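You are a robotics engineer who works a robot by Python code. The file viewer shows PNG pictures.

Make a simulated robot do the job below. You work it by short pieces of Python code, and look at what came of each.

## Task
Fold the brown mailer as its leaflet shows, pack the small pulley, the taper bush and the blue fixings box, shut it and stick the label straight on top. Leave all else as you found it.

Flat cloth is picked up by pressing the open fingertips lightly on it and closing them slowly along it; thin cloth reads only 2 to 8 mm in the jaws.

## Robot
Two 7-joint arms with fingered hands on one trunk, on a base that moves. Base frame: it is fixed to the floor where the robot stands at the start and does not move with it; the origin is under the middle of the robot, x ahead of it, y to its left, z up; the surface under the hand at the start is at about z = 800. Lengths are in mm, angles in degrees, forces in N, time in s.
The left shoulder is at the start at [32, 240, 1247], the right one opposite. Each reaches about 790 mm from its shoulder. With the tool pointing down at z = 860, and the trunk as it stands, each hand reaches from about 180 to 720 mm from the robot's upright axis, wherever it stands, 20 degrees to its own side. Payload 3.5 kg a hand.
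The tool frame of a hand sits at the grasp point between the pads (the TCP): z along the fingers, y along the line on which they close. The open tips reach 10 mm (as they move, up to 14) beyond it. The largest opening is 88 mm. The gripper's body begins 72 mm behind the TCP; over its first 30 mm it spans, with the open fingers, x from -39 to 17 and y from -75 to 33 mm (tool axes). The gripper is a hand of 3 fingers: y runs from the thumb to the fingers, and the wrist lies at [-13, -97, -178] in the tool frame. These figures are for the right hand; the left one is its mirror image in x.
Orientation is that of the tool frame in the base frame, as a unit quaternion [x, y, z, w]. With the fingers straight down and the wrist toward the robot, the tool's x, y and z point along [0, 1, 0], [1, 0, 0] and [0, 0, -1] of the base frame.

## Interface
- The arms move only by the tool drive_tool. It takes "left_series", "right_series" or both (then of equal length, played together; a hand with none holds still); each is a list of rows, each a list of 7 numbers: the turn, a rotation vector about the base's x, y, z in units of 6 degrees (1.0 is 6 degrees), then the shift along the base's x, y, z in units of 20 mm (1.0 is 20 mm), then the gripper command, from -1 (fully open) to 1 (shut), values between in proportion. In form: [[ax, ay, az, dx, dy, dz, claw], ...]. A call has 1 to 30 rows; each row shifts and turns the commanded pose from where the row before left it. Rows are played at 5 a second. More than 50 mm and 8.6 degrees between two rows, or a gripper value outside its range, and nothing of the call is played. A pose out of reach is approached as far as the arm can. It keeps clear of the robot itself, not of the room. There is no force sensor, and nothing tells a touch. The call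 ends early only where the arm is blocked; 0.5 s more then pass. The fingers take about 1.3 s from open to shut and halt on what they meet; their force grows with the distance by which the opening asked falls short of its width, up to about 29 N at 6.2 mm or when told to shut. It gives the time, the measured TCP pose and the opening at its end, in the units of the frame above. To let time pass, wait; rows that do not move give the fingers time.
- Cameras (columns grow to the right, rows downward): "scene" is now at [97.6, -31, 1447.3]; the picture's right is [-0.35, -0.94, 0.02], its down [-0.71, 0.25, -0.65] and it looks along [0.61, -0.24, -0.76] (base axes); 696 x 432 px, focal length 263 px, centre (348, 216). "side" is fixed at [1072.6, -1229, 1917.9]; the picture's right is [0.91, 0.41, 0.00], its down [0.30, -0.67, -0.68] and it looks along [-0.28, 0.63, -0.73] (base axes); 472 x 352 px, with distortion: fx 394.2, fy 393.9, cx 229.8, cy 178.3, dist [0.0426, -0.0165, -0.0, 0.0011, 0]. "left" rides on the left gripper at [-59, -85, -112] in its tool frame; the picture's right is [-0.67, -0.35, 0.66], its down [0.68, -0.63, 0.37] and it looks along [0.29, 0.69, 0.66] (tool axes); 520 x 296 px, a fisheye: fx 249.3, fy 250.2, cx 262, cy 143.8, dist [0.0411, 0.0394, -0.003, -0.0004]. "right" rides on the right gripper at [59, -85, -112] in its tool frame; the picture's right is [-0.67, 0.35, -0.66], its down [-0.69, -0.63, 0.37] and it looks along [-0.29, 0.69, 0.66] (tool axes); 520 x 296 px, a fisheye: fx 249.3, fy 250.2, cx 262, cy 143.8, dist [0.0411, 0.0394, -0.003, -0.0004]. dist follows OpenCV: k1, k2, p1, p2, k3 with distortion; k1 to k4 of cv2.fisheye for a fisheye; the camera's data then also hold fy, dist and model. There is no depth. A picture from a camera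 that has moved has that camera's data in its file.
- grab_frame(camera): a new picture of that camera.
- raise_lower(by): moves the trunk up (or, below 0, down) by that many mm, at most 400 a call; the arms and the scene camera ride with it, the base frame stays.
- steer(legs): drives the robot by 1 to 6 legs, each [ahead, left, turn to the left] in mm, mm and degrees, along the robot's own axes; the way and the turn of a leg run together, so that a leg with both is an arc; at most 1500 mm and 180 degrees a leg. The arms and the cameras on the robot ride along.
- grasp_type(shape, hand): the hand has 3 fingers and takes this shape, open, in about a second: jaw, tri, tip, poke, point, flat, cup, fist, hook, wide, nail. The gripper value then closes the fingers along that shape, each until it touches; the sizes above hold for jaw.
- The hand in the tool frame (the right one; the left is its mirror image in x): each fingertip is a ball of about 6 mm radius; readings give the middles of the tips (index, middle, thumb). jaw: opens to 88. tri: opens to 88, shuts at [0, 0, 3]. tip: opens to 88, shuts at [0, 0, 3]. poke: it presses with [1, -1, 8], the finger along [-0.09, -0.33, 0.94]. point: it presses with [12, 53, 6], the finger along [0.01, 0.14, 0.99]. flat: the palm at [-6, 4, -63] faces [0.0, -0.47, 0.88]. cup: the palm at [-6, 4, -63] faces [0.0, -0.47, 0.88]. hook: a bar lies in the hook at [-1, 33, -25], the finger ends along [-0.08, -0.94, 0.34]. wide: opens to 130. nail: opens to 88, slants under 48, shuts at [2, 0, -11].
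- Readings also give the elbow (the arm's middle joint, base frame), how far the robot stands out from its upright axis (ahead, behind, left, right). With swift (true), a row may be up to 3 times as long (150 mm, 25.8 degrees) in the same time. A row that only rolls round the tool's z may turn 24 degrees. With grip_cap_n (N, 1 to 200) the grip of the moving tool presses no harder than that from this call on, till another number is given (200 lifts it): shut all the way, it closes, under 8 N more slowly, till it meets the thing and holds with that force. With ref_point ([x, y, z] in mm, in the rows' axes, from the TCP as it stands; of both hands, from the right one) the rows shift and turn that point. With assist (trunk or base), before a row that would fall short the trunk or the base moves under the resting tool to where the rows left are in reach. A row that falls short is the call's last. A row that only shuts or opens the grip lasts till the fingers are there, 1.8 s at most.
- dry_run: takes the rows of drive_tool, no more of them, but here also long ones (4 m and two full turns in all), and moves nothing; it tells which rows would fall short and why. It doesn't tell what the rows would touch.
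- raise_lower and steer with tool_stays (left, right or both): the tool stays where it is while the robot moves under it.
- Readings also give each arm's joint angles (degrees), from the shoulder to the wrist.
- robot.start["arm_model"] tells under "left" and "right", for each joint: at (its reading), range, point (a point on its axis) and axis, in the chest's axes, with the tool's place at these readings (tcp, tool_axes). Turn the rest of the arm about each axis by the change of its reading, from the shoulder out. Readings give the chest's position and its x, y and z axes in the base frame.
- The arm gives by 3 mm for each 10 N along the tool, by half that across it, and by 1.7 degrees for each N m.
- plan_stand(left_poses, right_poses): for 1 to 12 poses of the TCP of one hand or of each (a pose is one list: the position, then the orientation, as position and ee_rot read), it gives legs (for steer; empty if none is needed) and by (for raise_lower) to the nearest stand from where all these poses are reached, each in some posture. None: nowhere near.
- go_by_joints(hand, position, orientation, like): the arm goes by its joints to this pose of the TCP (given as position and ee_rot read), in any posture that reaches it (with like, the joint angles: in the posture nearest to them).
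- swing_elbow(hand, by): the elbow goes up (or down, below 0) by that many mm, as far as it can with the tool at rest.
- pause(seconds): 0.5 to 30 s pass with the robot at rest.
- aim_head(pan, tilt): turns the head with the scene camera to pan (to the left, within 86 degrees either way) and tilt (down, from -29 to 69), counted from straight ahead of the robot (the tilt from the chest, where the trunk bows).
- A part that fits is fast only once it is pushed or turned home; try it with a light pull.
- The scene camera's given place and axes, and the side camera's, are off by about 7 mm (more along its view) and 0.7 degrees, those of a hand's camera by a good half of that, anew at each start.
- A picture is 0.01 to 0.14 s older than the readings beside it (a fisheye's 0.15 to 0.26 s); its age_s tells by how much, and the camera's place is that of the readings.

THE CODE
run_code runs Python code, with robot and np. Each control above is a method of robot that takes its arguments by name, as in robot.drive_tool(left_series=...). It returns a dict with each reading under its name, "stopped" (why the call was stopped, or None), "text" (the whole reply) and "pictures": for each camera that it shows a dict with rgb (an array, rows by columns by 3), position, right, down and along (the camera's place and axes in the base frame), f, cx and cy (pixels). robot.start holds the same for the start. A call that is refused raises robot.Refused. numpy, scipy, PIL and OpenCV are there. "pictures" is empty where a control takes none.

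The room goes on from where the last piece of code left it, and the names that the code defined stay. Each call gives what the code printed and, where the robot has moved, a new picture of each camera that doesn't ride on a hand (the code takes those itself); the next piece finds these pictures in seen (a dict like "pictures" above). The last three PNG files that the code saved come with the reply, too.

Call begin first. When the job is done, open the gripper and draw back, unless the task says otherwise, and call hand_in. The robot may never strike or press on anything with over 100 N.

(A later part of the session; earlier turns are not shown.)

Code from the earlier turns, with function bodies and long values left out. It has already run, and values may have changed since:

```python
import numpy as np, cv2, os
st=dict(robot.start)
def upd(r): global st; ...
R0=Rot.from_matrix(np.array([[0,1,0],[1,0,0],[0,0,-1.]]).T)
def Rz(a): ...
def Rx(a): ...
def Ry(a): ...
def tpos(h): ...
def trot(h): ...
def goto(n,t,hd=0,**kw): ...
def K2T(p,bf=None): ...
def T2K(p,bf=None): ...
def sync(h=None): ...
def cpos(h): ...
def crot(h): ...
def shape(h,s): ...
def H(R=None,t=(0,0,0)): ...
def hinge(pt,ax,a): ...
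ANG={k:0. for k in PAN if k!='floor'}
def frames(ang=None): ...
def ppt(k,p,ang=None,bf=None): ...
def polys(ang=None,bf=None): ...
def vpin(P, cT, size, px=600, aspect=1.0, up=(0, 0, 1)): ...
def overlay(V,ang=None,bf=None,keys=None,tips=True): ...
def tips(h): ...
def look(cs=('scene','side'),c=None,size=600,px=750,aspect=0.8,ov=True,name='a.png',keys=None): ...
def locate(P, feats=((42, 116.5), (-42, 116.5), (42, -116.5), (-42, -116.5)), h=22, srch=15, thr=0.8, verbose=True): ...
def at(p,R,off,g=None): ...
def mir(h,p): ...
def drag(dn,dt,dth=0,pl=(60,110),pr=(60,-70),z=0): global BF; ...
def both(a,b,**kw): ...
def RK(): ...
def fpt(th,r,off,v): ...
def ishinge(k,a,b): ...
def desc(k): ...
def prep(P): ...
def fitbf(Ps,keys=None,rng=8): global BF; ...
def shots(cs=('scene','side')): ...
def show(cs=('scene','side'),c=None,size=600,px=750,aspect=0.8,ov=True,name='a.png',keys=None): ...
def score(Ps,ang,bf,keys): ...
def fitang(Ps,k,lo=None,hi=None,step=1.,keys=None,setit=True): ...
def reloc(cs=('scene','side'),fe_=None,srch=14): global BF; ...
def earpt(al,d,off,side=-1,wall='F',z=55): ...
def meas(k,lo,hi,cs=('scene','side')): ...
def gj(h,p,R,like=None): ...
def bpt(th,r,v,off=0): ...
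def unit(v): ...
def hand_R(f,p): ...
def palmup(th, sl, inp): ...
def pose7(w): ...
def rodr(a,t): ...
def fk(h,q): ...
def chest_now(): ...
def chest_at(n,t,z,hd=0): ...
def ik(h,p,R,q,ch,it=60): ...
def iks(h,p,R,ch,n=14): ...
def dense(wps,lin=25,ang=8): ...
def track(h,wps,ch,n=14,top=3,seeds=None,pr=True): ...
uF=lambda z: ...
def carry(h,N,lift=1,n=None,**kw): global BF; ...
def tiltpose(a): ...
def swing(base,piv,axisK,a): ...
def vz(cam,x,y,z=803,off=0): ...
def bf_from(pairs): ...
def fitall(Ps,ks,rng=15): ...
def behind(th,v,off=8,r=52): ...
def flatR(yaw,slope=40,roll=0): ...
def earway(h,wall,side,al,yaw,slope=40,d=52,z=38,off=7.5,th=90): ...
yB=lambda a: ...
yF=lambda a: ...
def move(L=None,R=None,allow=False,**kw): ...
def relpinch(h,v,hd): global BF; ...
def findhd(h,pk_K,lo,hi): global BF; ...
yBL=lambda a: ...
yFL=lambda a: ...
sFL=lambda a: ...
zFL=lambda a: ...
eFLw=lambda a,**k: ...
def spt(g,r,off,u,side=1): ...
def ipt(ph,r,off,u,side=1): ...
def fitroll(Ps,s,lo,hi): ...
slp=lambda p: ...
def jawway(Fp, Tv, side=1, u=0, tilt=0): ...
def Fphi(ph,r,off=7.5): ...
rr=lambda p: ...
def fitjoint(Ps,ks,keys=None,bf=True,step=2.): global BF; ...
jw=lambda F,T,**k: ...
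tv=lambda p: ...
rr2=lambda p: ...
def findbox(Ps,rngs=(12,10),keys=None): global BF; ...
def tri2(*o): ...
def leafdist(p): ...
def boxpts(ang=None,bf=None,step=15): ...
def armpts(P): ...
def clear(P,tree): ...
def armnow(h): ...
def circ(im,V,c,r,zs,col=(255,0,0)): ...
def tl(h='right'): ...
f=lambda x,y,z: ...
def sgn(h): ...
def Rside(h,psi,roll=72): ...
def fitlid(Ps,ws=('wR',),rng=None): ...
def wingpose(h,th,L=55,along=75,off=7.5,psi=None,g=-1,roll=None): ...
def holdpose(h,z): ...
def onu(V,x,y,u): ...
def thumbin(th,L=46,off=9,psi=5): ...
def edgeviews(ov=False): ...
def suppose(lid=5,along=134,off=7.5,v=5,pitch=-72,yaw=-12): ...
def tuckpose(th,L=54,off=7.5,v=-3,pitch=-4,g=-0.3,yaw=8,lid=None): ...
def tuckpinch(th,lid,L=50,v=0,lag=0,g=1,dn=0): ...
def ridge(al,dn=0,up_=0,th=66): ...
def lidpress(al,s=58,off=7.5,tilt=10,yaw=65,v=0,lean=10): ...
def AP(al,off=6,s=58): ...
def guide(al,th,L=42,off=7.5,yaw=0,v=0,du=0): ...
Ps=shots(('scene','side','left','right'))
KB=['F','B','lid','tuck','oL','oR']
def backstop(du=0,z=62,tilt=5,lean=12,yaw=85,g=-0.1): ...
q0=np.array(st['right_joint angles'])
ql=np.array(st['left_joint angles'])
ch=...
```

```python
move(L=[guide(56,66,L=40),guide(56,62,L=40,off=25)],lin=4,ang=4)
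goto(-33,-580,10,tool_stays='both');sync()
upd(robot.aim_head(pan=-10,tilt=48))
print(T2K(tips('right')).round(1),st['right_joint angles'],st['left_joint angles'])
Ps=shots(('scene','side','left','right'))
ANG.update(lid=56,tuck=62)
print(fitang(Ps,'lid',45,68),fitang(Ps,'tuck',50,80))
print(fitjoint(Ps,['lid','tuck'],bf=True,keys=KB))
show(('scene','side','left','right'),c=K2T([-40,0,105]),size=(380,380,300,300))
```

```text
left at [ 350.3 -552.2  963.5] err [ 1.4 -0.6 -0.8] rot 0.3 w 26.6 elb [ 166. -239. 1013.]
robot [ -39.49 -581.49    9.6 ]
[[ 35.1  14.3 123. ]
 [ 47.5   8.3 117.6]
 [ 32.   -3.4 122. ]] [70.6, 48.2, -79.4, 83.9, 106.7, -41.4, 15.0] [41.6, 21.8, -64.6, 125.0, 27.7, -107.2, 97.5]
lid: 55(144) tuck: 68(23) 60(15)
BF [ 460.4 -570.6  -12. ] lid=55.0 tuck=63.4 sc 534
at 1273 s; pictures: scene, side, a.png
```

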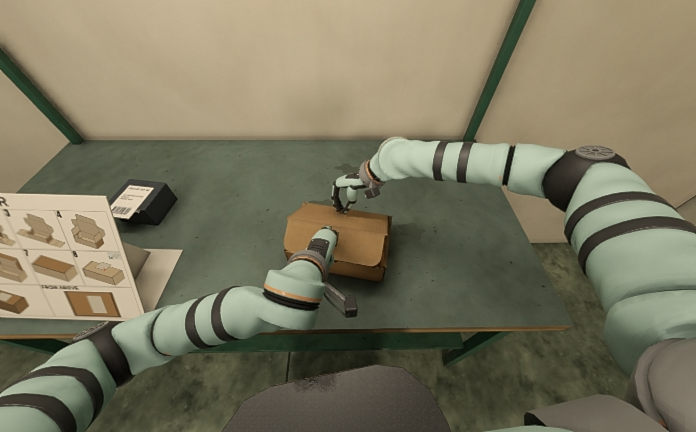

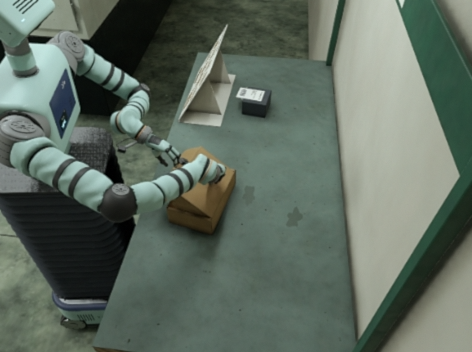

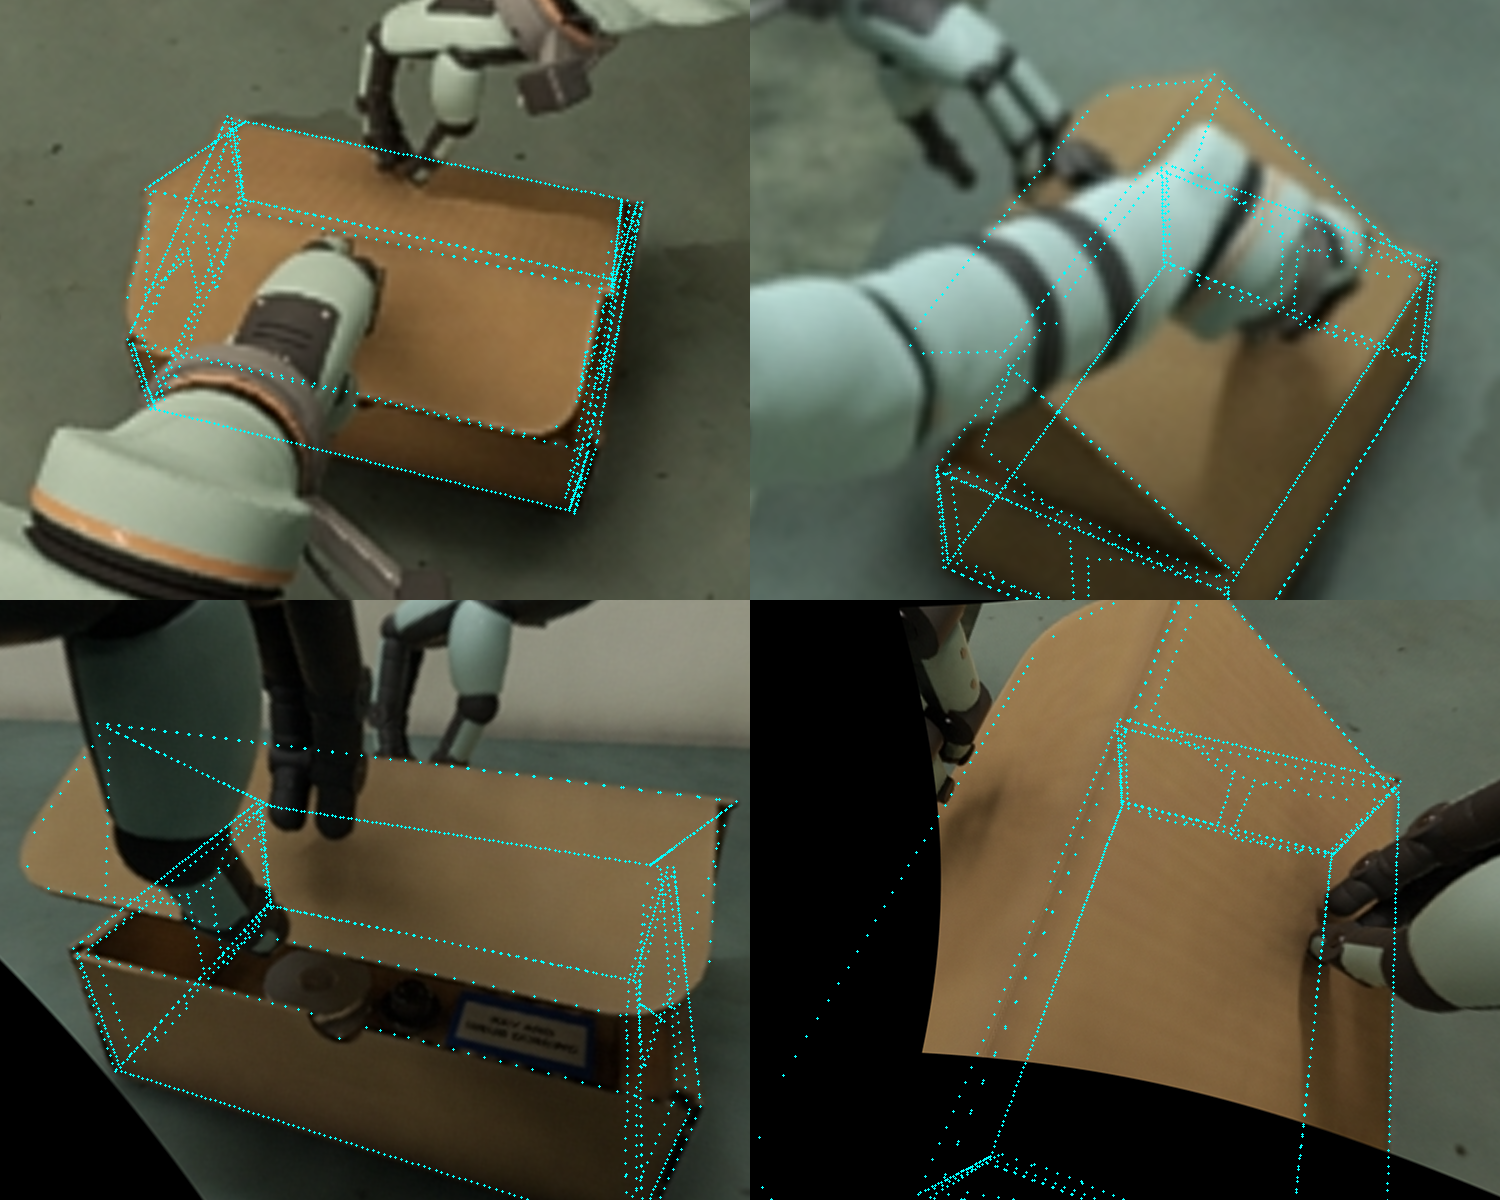

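```python
BF=np.array([460.8,-570.6,-11.5]);ex=RK().apply([1,0,0]);ey=RK().apply([0,1,0])
move(L=[guide(55,63,off=14),guide(55,66)],lin=3,ang=3)
p=cpos('right');Rr=crot('right');nrm=RK().apply([0.57,0,0.82])
move(R=[(p+nrm*12,Rr,0.9)],lin=2)
move(R=[backstop(du=14,z=125),backstop(du=14)],lin=12,free=True)
print(T2K(tips('right')).round(1),T2K(tips('left')).round(1))
Ps=shots(('scene','side','left','right'))
ANG.update(lid=54,tuck=66)
print(fitang(Ps,'lid',40,68),fitang(Ps,'tuck',50,85))
print(fitjoint(Ps,['lid','tuck'],bf=True,keys=KB))
show(('scene','side','left','right'),c=K2T([0,0,95]),size=(400,400,300,300))
```

```text
left at [ 357.3 -551.1  946.6] err [ 0.4  0.4 -0.4] rot 0.2 w 26.6 elb [ 144. -232. 1018.]
right at [ 504.4 -576.2  933.6] err [0.8 0.2 0.1] rot 0.2 w 4.8 elb [ 330. -910. 1186.]
right at [ 563.2 -590.5  864.6] err [-0.1  1.8 -0.1] rot 0.2 w 46.7 elb [ 311. -862. 1100.]
[[102.5  31.8  68.7]
 [116.2  30.   66.4]
 [100.7 -29.   55.6]] [[ -86.6   -6.8  151.9]
 [ -87.2    7.3  151.2]
 [-123.1   -1.5  136.9]]
lid: 55(167) 68(-13) tuck: 68(49)
BF [ 460.  -570.6  -11.3] lid=55.1 tuck=66.8 sc 490
at 1279 s; pictures: scene, side, a.png
```

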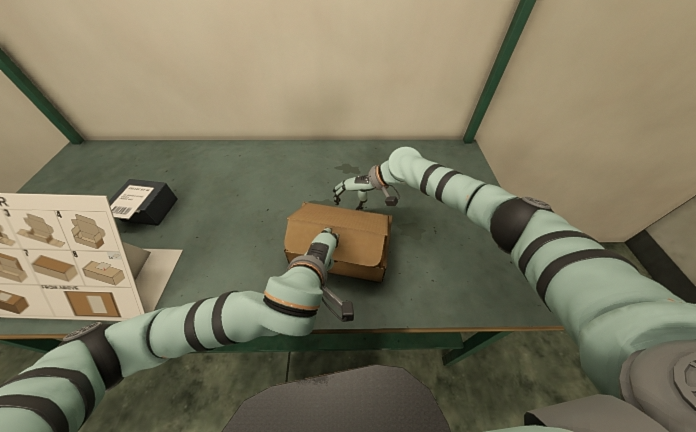

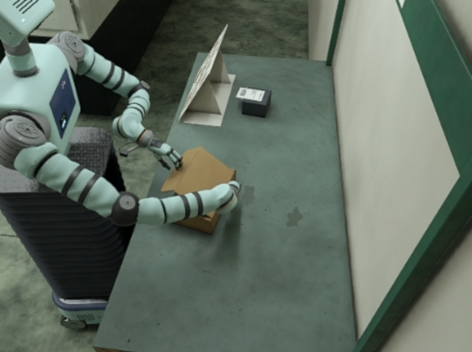

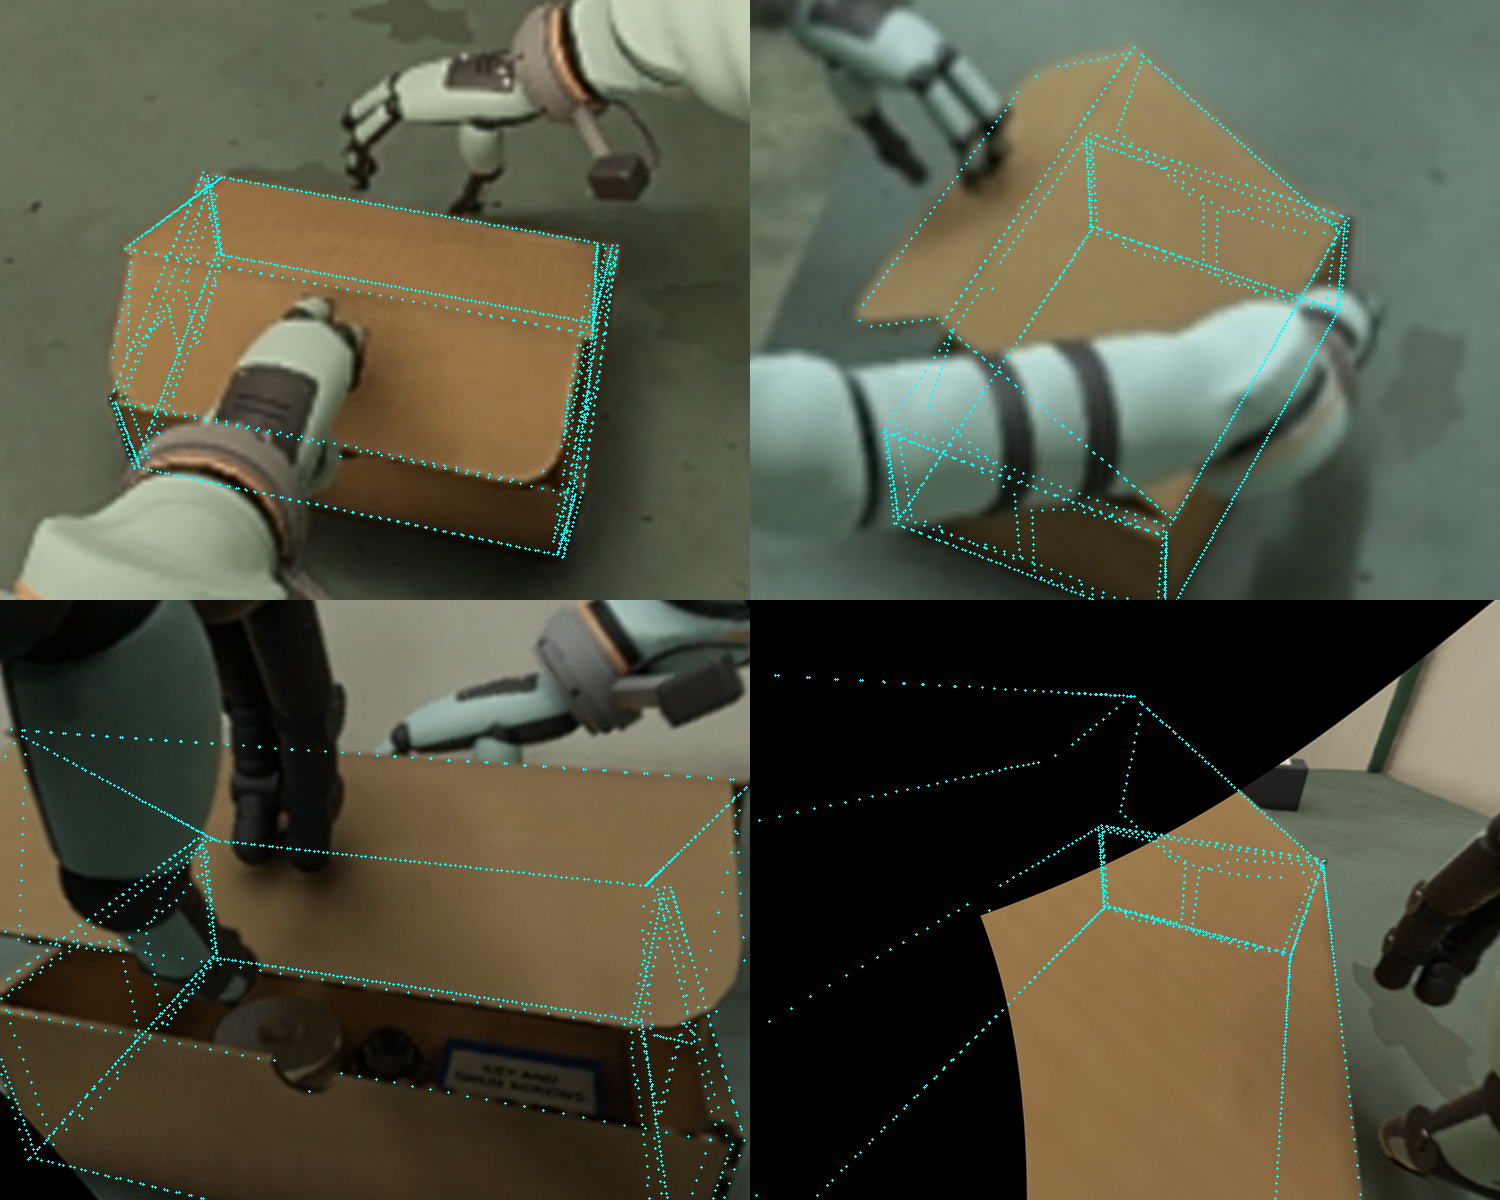

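```python
move(R=[backstop(du=6,z=59),backstop(du=0,z=59)],lin=3)
print(T2K(tips('right')).round(1))
move(L=[guide(55,76),guide(55,86,off=6.5),guide(55,97,off=5.5)],lin=3,ang=4)
Ps=shots(('scene','side','left','right'))
ANG.update(lid=55,tuck=92)
print(fitang(Ps,'lid',45,68),fitang(Ps,'tuck',70,110))
print(fitjoint(Ps,['lid','tuck'],bf=True,keys=KB))
print(T2K(tips('right')).round(1),T2K(tips('left')).round(1))
show(('scene','side','left','right'),c=K2T([-40,0,95]),size=(380,380,280,300))
```

```text
right at [ 550.1 -587.4  862.8] err [1.3 1.8 1.1] rot 0.3 w 46.7 elb [ 310. -875. 1097.]
[[ 89.9  32.1  66.8]
 [103.6  30.2  64.5]
 [ 88.  -28.7  53.9]]
left at [ 373.9 -556.4  919.6] err [-2.2 -0.5  0.8] rot 0.2 w 28.1 elb [ 126. -228. 1002.]
lid: 55(160) tuck: 97(44) 110(-25)
BF [ 463.4 -571.6  -12.2] lid=56.3 tuck=91.8 sc 527
[[ 86.   34.1  67.3]
 [ 99.8  32.4  65. ]
 [ 86.5 -27.   54.8]] [[ -75.7   -8.   134.3]
 [ -76.5    5.5  134. ]
 [-101.    -4.2  102.2]]
at 1284 s; pictures: scene, side, a.png
```

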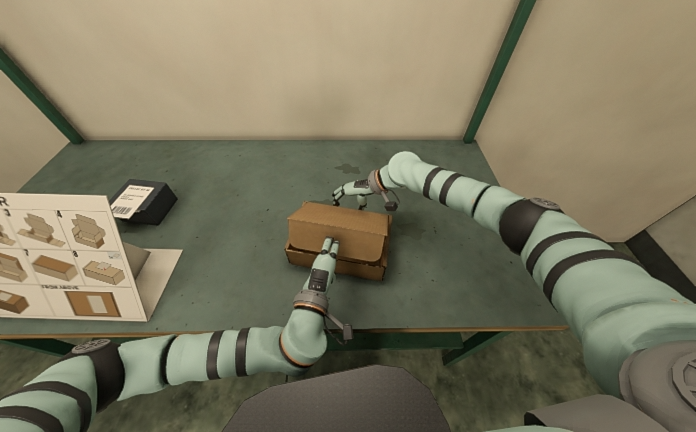

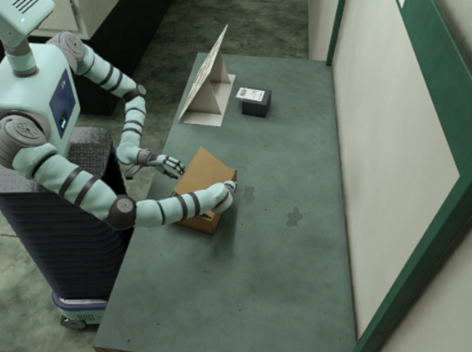

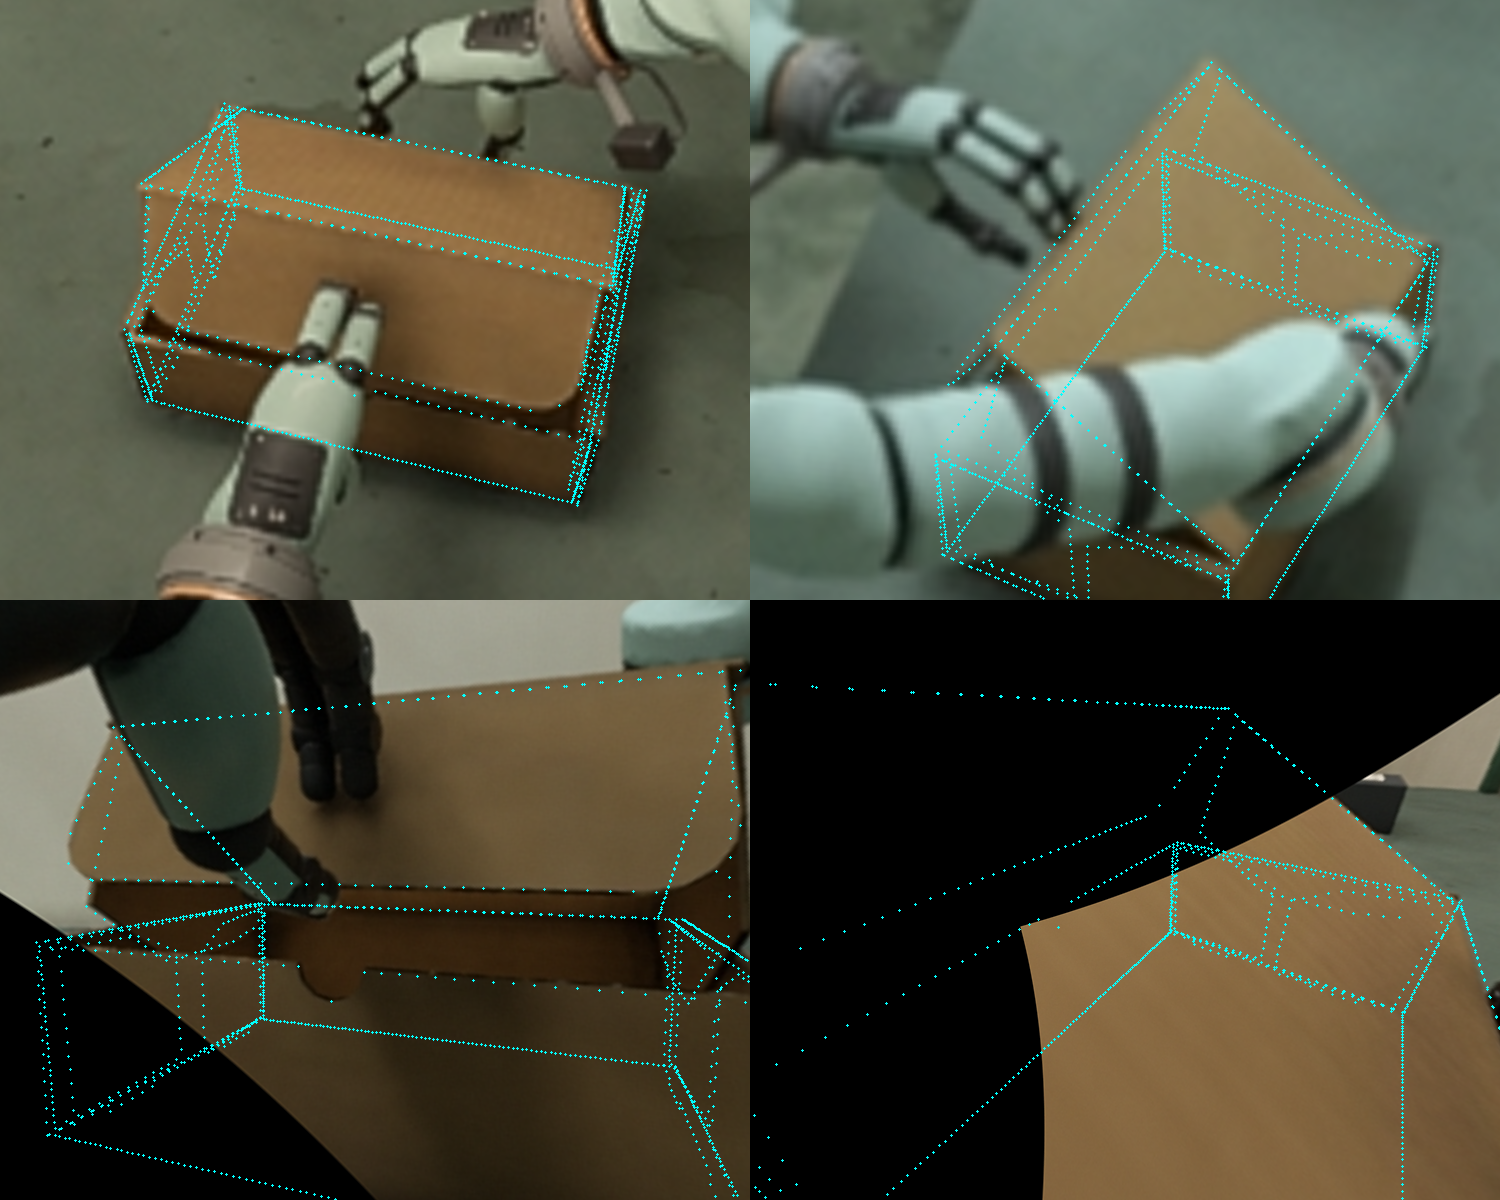

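```python
BF=np.array([463.4,-571.4,-12.0]);ex=RK().apply([1,0,0]);ey=RK().apply([0,1,0])
move(L=[guide(56.5,100,L=40,off=5),guide(58,106,L=40,off=5),guide(60,106,L=40,off=5)],lin=2.5,ang=4)
Ps=shots(('scene','side','left','right'))
ANG.update(lid=60,tuck=104)
print(fitang(Ps,'lid',50,70),fitang(Ps,'tuck',90,120))
print(fitjoint(Ps,['lid','tuck','F'],bf=True,keys=KB))
print(T2K(tips('right')).round(1),T2K(tips('left')).round(1),T2K(ppt('tuck',[381,0,1.5])).round(1),T2K(ppt('F',[-156,0,1.5])).round(1))
show(('scene','side','left','right'),c=K2T([-60,0,90]),size=(320,380,280,300),ov=False,name='b.png')
show(('scene','side','left','right'),c=K2T([-60,0,90]),size=(320,380,280,300))
```

```text
left at [ 381.7 -555.2  904.2] err [-0.8  1.1  0.1] rot 0.2 w 26.7 elb [ 127. -230. 1004.]
lid: 60(124) tuck: 107(24) 94(12)
BF [ 463.  -570.6  -11.9] lid=59.5 tuck=107.1 F=89.8 sc 543
[[ 87.   32.5  67.3]
 [100.8  30.8  65. ]
 [ 86.2 -27.9  55. ]] [[-68.4  -6.8 117.5]
 [-68.6   7.5 118.9]
 [-92.7  -1.6  86.6]] [-70.2   0.   87.8] [-79.3  -0.   78.5]
at 1286 s; pictures: scene, side, b.png, a.png
```

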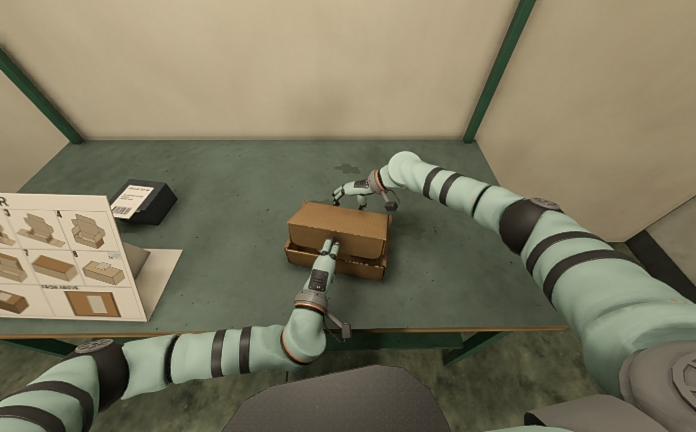

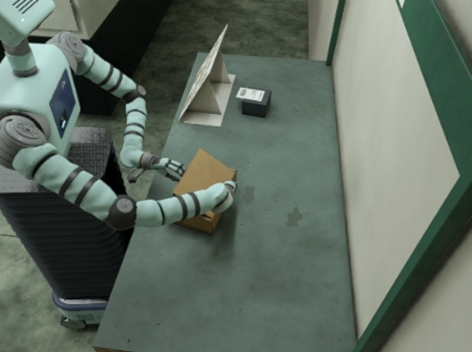

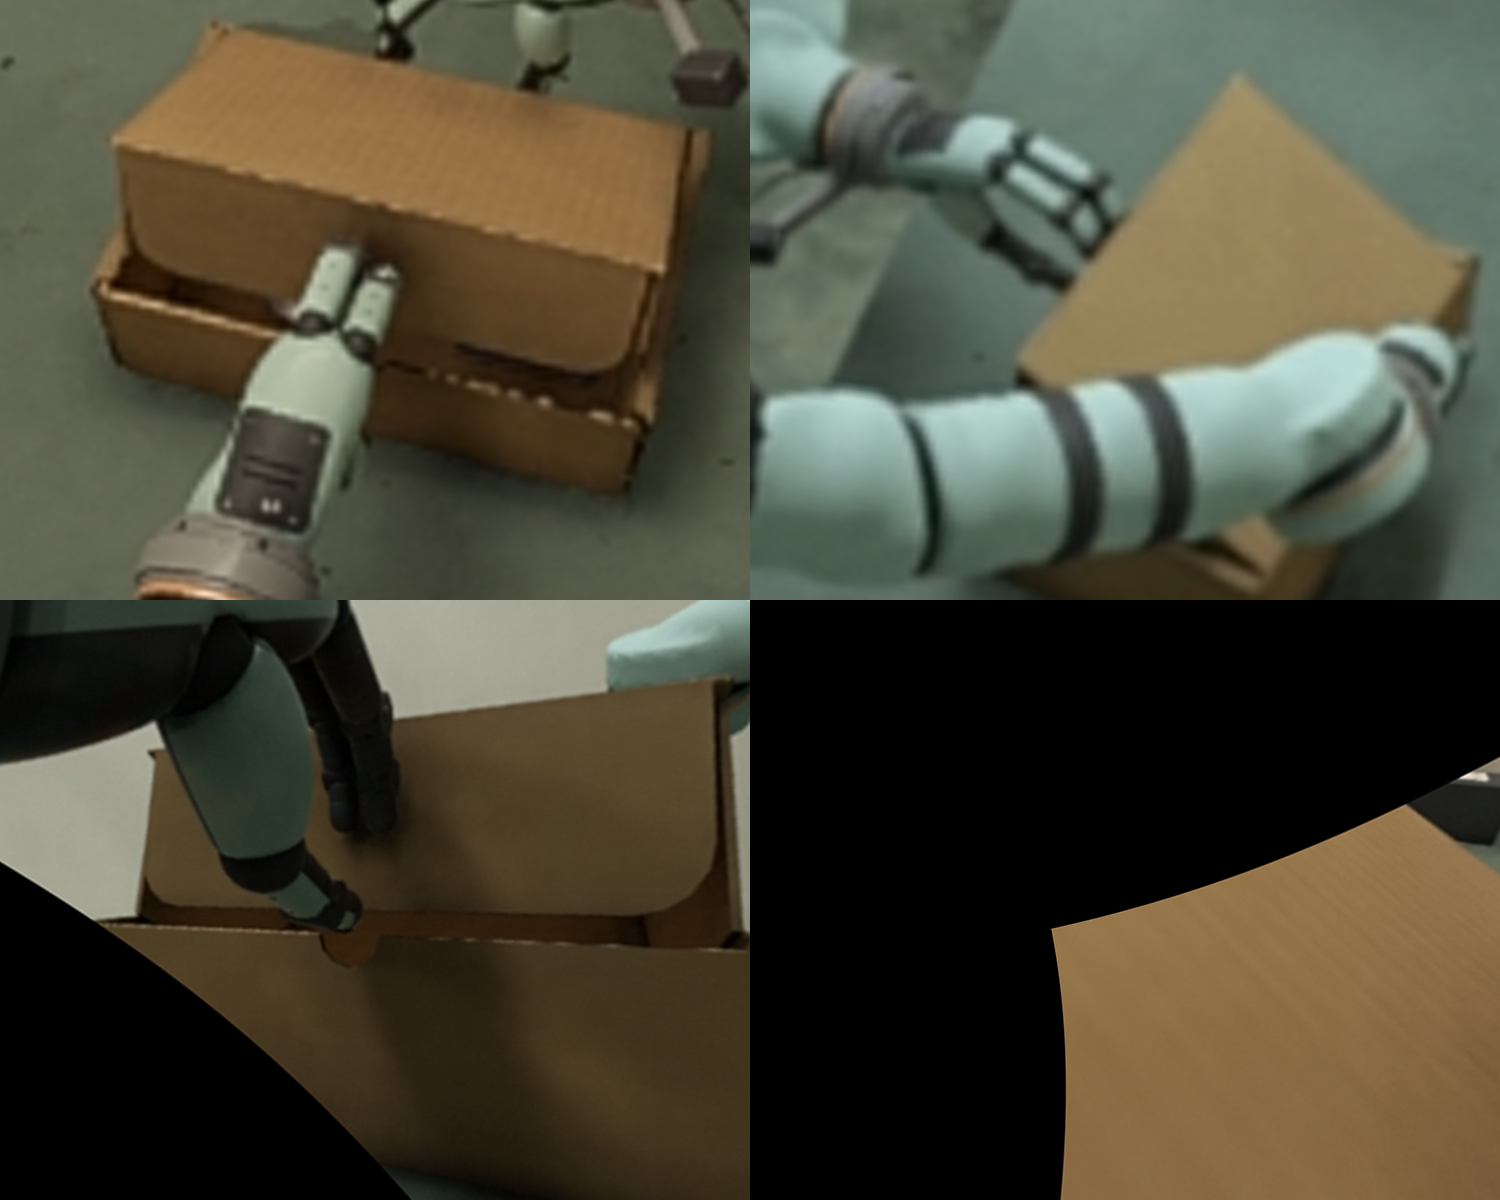

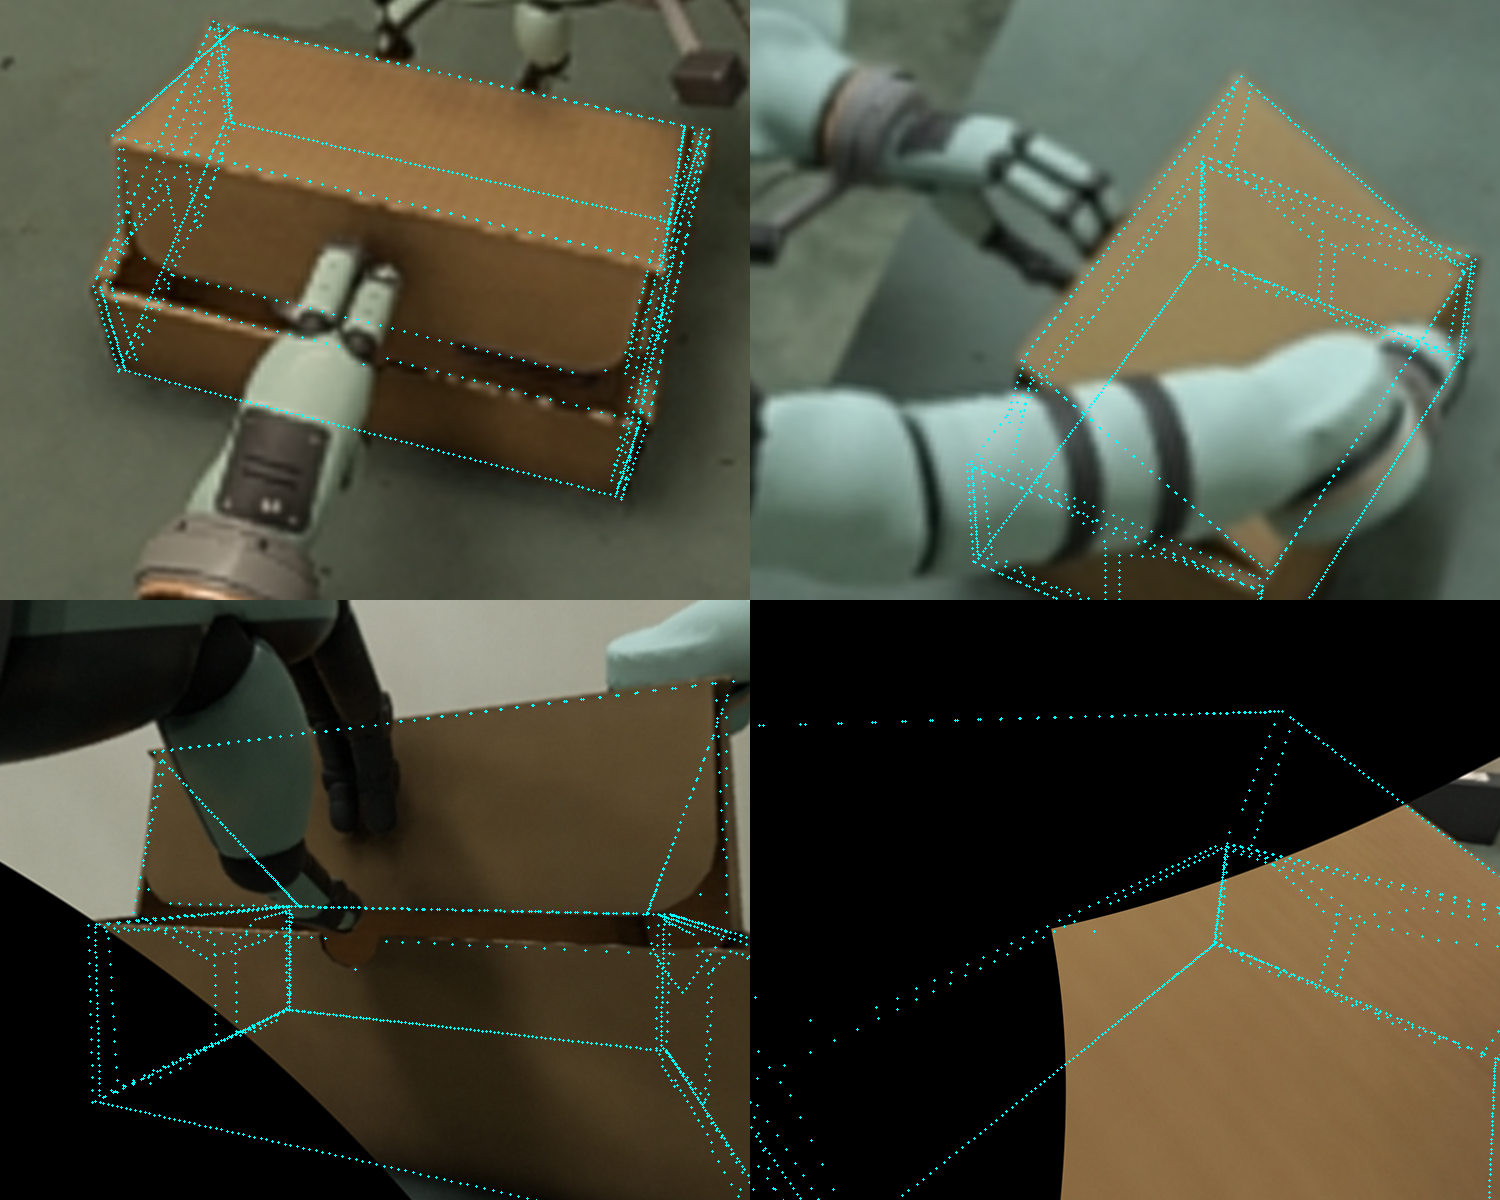

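```python
move(L=[guide(64,105,L=40,off=5),guide(70,105,L=40,off=5.5)],lin=2.5,ang=4)
Ps=shots(('scene','side','left','right'))
ANG.update(lid=69,tuck=106)
print(fitang(Ps,'lid',58,78))
print(T2K(tips('right')).round(1),T2K(tips('left')).round(1))
show(('scene','left'),c=K2T([-60,0,90]),size=(320,280),ov=False)
```

```text
left at [ 375.3 -552.8  877.3] err [-1.2  1.6 -0.7] rot 0.2 w 26.7 elb [ 119. -237.  995.]
lid: 62(153)
[[ 87.1  32.4  67.2]
 [100.8  30.7  64.9]
 [ 86.1 -28.   54.9]] [[-75.1  -5.7  90.5]
 [-75.3   8.6  91.9]
 [-99.5  -0.6  59.8]]
at 1289 s; pictures: scene, side, a.png
```

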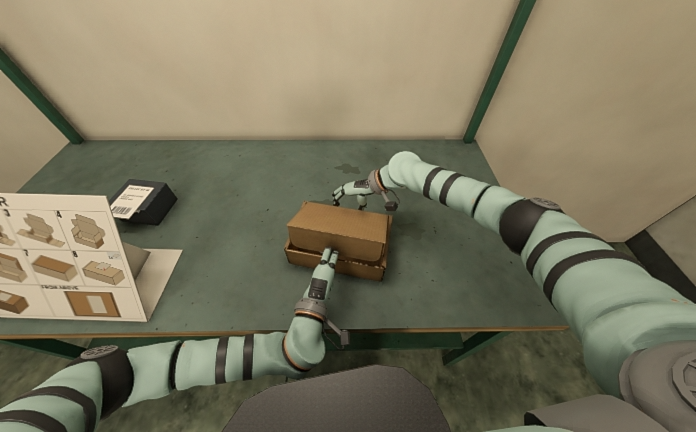

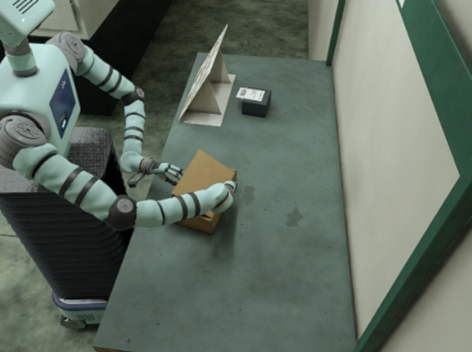

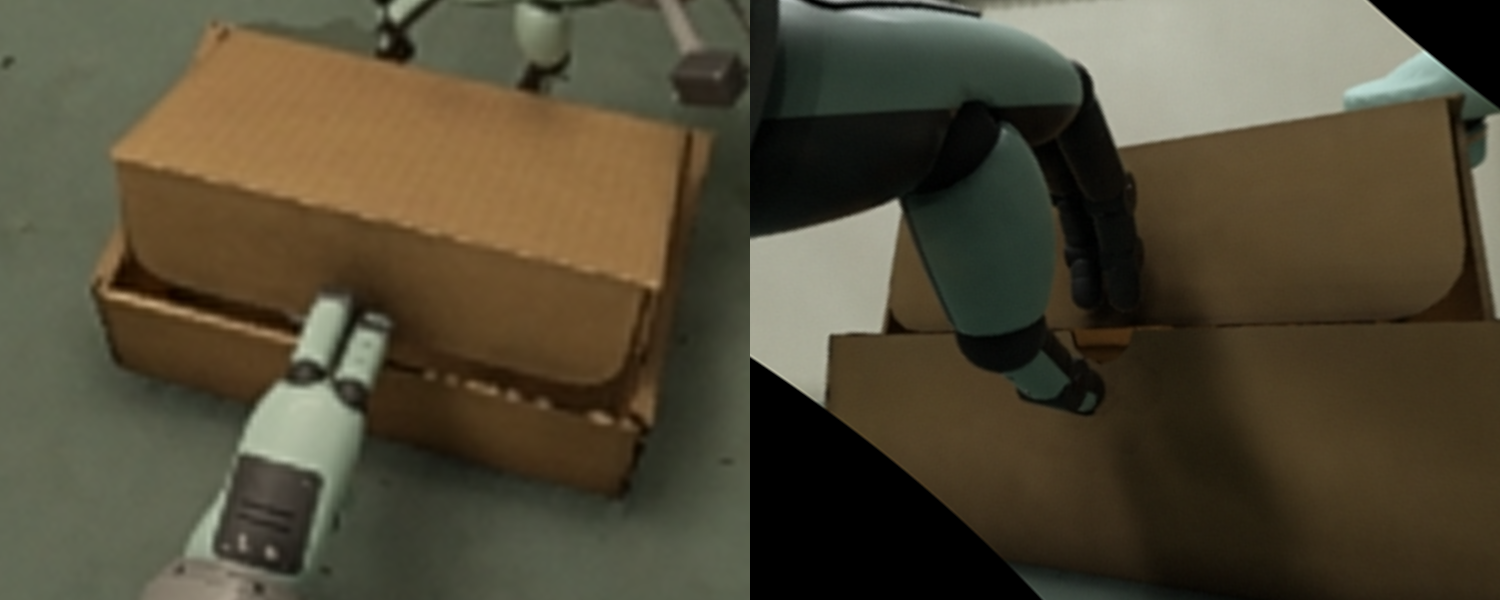

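```python
move(L=[guide(57,104,L=54,off=6),guide(55,88,L=52),guide(53,72,L=50),guide(44,68,L=50),guide(36,68,L=50),guide(36,68,L=50,off=25)],lin=4,ang=4)
Ps=shots(('scene','side','left','right'))
ANG.update(lid=40,tuck=72)
print(fitang(Ps,'lid',25,55),fitang(Ps,'tuck',55,95))
print(fitjoint(Ps,['lid','tuck'],bf=True,keys=KB))
print(T2K(tips('right')).round(1),T2K(tips('left')).round(1))
show(('scene','side','left','right'),c=K2T([-20,0,120]),size=(400,400,320,300))
```

```text
left at [ 378.1 -555.2 1017.4] err [-1.2 -0.3  1.1] rot 0.4 w 27.2 elb [ 196. -273. 1049.]
lid: 49(162) 25(-71) tuck: 78(28) 71(16)
BF [ 461.3 -570.4  -12.4] lid=49.1 tuck=80.3 sc 532
[[ 88.3  33.3  66.9]
 [102.1  31.7  64.6]
 [ 87.8 -27.1  54.6]] [[ -65.1   -8.   215.3]
 [ -64.3    6.3  216.4]
 [-104.3   -3.1  213.3]]
at 1298 s; pictures: scene, side, a.png
```

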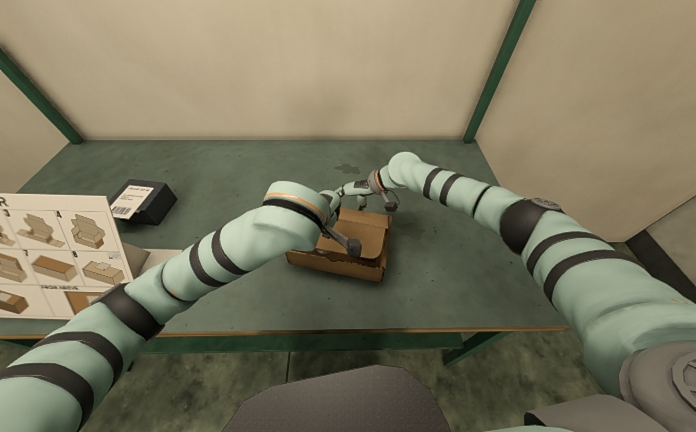

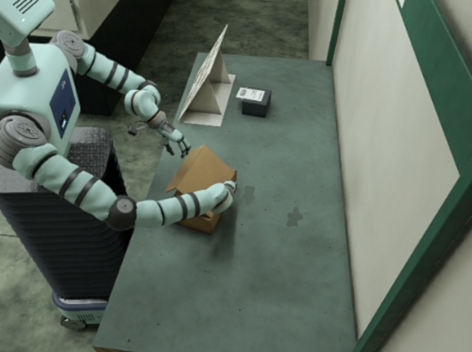

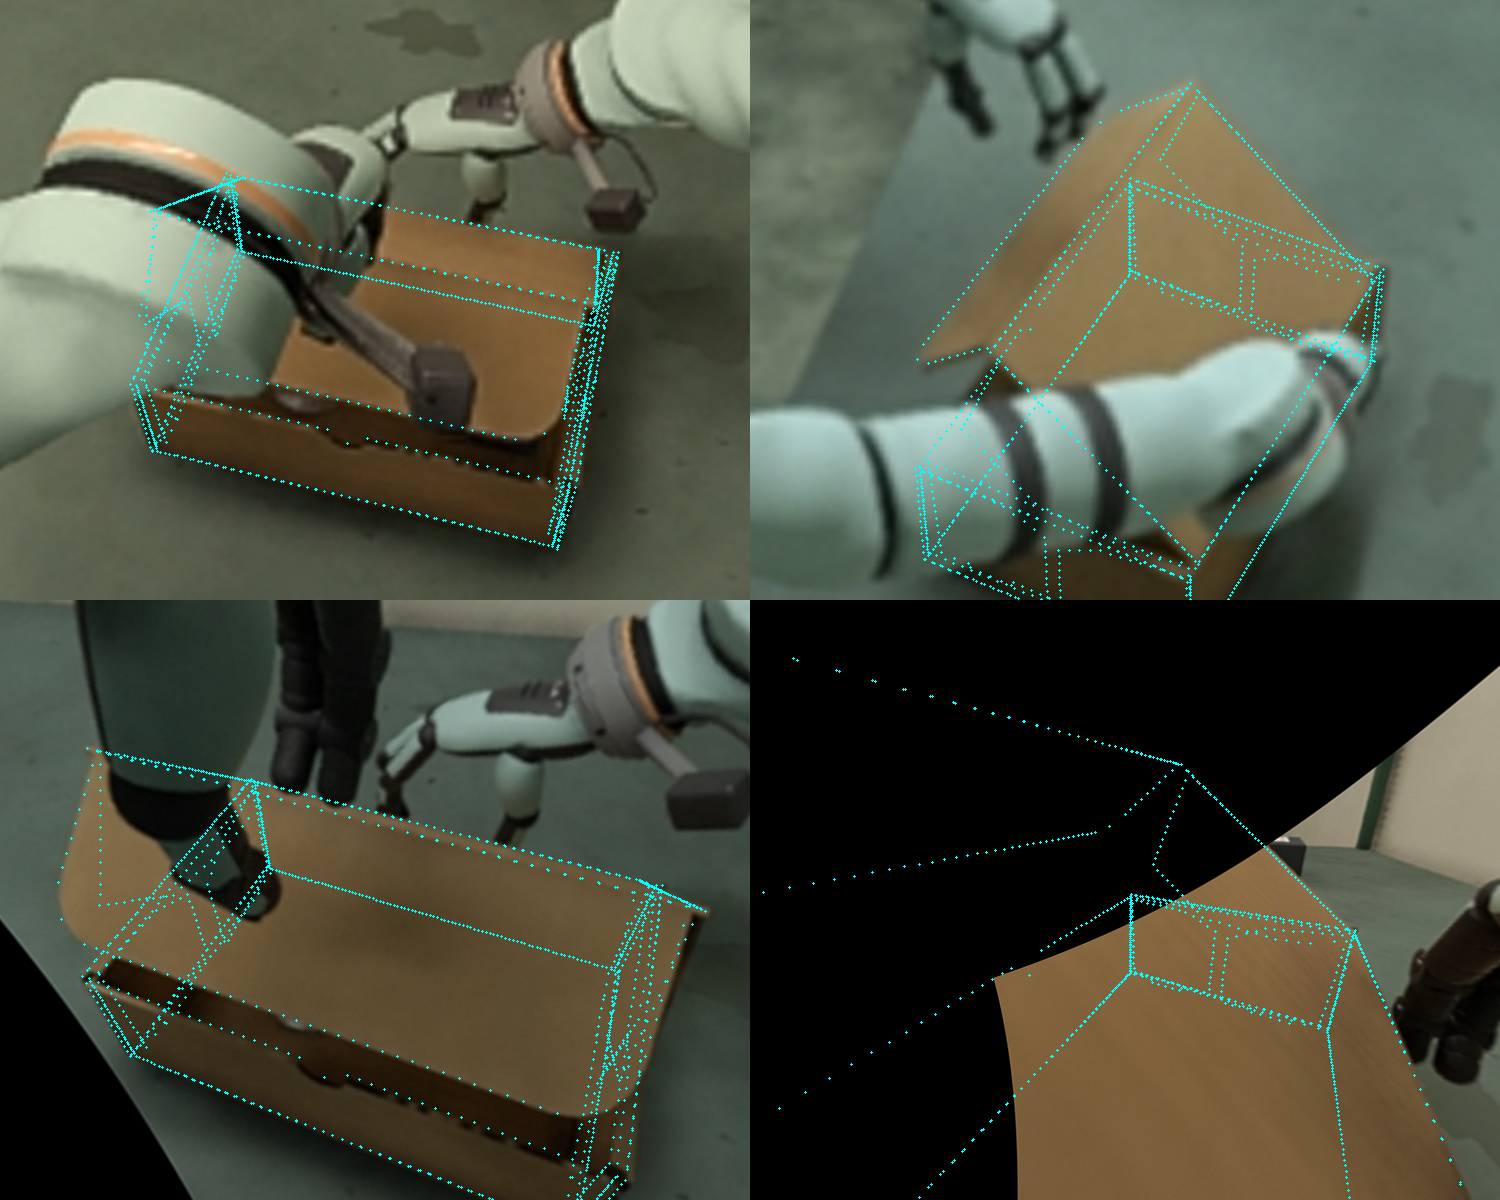

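```python
BF=np.array([462.2,-570.8,-12.1]);ex=RK().apply([1,0,0]);ey=RK().apply([0,1,0])
from scipy.optimize import brentq
def straddle(al,th,L=42,offT=7.5,offF=7.5,sep=58,back=0):
    a={'lid':al,'tuck':th}
    pt=ppt('tuck',[310+L,0,1.5-offT],a)
    f=lambda d: np.linalg.norm(ppt('lid',[310-d,0,1.5-offF],a)-pt)-sep
    d=brentq(f,-10,70);pf=ppt('lid',[310-d,0,1.5-offF],a)
    y=RK().inv().apply(pf-pt);pit=np.degrees(np.arctan2(y[2],y[0]))
    Rr=RK()*Ry(-pit)*R0
    p=(pt+pf)/2-Rr.apply([0,0,3+back]);straddle.info=(round(d),round(pit))
    return (p,Rr,1-(sep-12)/44)
for al,th in ((49,80),(54,95),(58,106),(69,106)):
    w=straddle(al,th);print(T2K(w[0]).round(0),straddle.info,round(w[2],2))
move(L=[straddle(49,80,back=35)],lin=12,free=True)
move(L=[straddle(49,80,back=8)],lin=6,free=True)
print(T2K(tips('left')).round(1))
move(L=[straddle(49,80),straddle(53,92,offT=6.5),straddle(56,102,offT=5.5),straddle(58,105,offT=5)],lin=3,ang=3)
Ps=shots(('scene','side','left','right'))
ANG.update(lid=58,tuck=104)
print(fitang(Ps,'lid',50,70),fitang(Ps,'tuck',90,120))
print(fitjoint(Ps,['lid','tuck'],bf=True,keys=KB))
print(T2K(tips('right')).round(1),T2K(tips('left')).round(1),T2K(ppt('tuck',[381,0,1.5])).round(1))
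show(('scene','side','left','right'),c=K2T([-60,0,100]),size=(320,380,280,300))
```

```text
[-47.   0. 169.] (19, 14) -0.05
[-48.   0. 151.] (26, 24) -0.05
[-46.  -0. 138.] (34, 27) -0.05
[-55.  -0. 113.] (34, 38) -0.05
left at [ 407.8 -559.  1004.7] err [-0.   0.1  1.8] rot 0.4 w 44.1 elb [ 193. -264. 1047.]
left at [ 413.7 -560.1  976.5] err [-0.5  0.4 -0.2] rot 0.3 w 44.5 elb [ 185. -262. 1041.]
[[-22.1  -4.7 180.3]
 [-20.6   9.8 180.7]
 [-77.1   0.6 167.4]]
left at [ 417.9 -560.6  936.3] err [-1.3  0.9 -0.7] rot 0.4 w 45.4 elb [ 161. -244. 1025.]
lid: 59(125) tuck: 104(35) 93(3)
BF [ 462.7 -570.3  -12.5] lid=58.3 tuck=101.5 sc 438
[[ 86.6  33.1  67.2]
 [100.4  31.5  64.9]
 [ 86.8 -27.5  55. ]] [[-17.9  -5.1 146.8]
 [-18.3   9.6 146.3]
 [-71.3  -0.3 121.6]] [-76.5  -0.   92.8]
at 1304 s; pictures: scene, side, a.png
```

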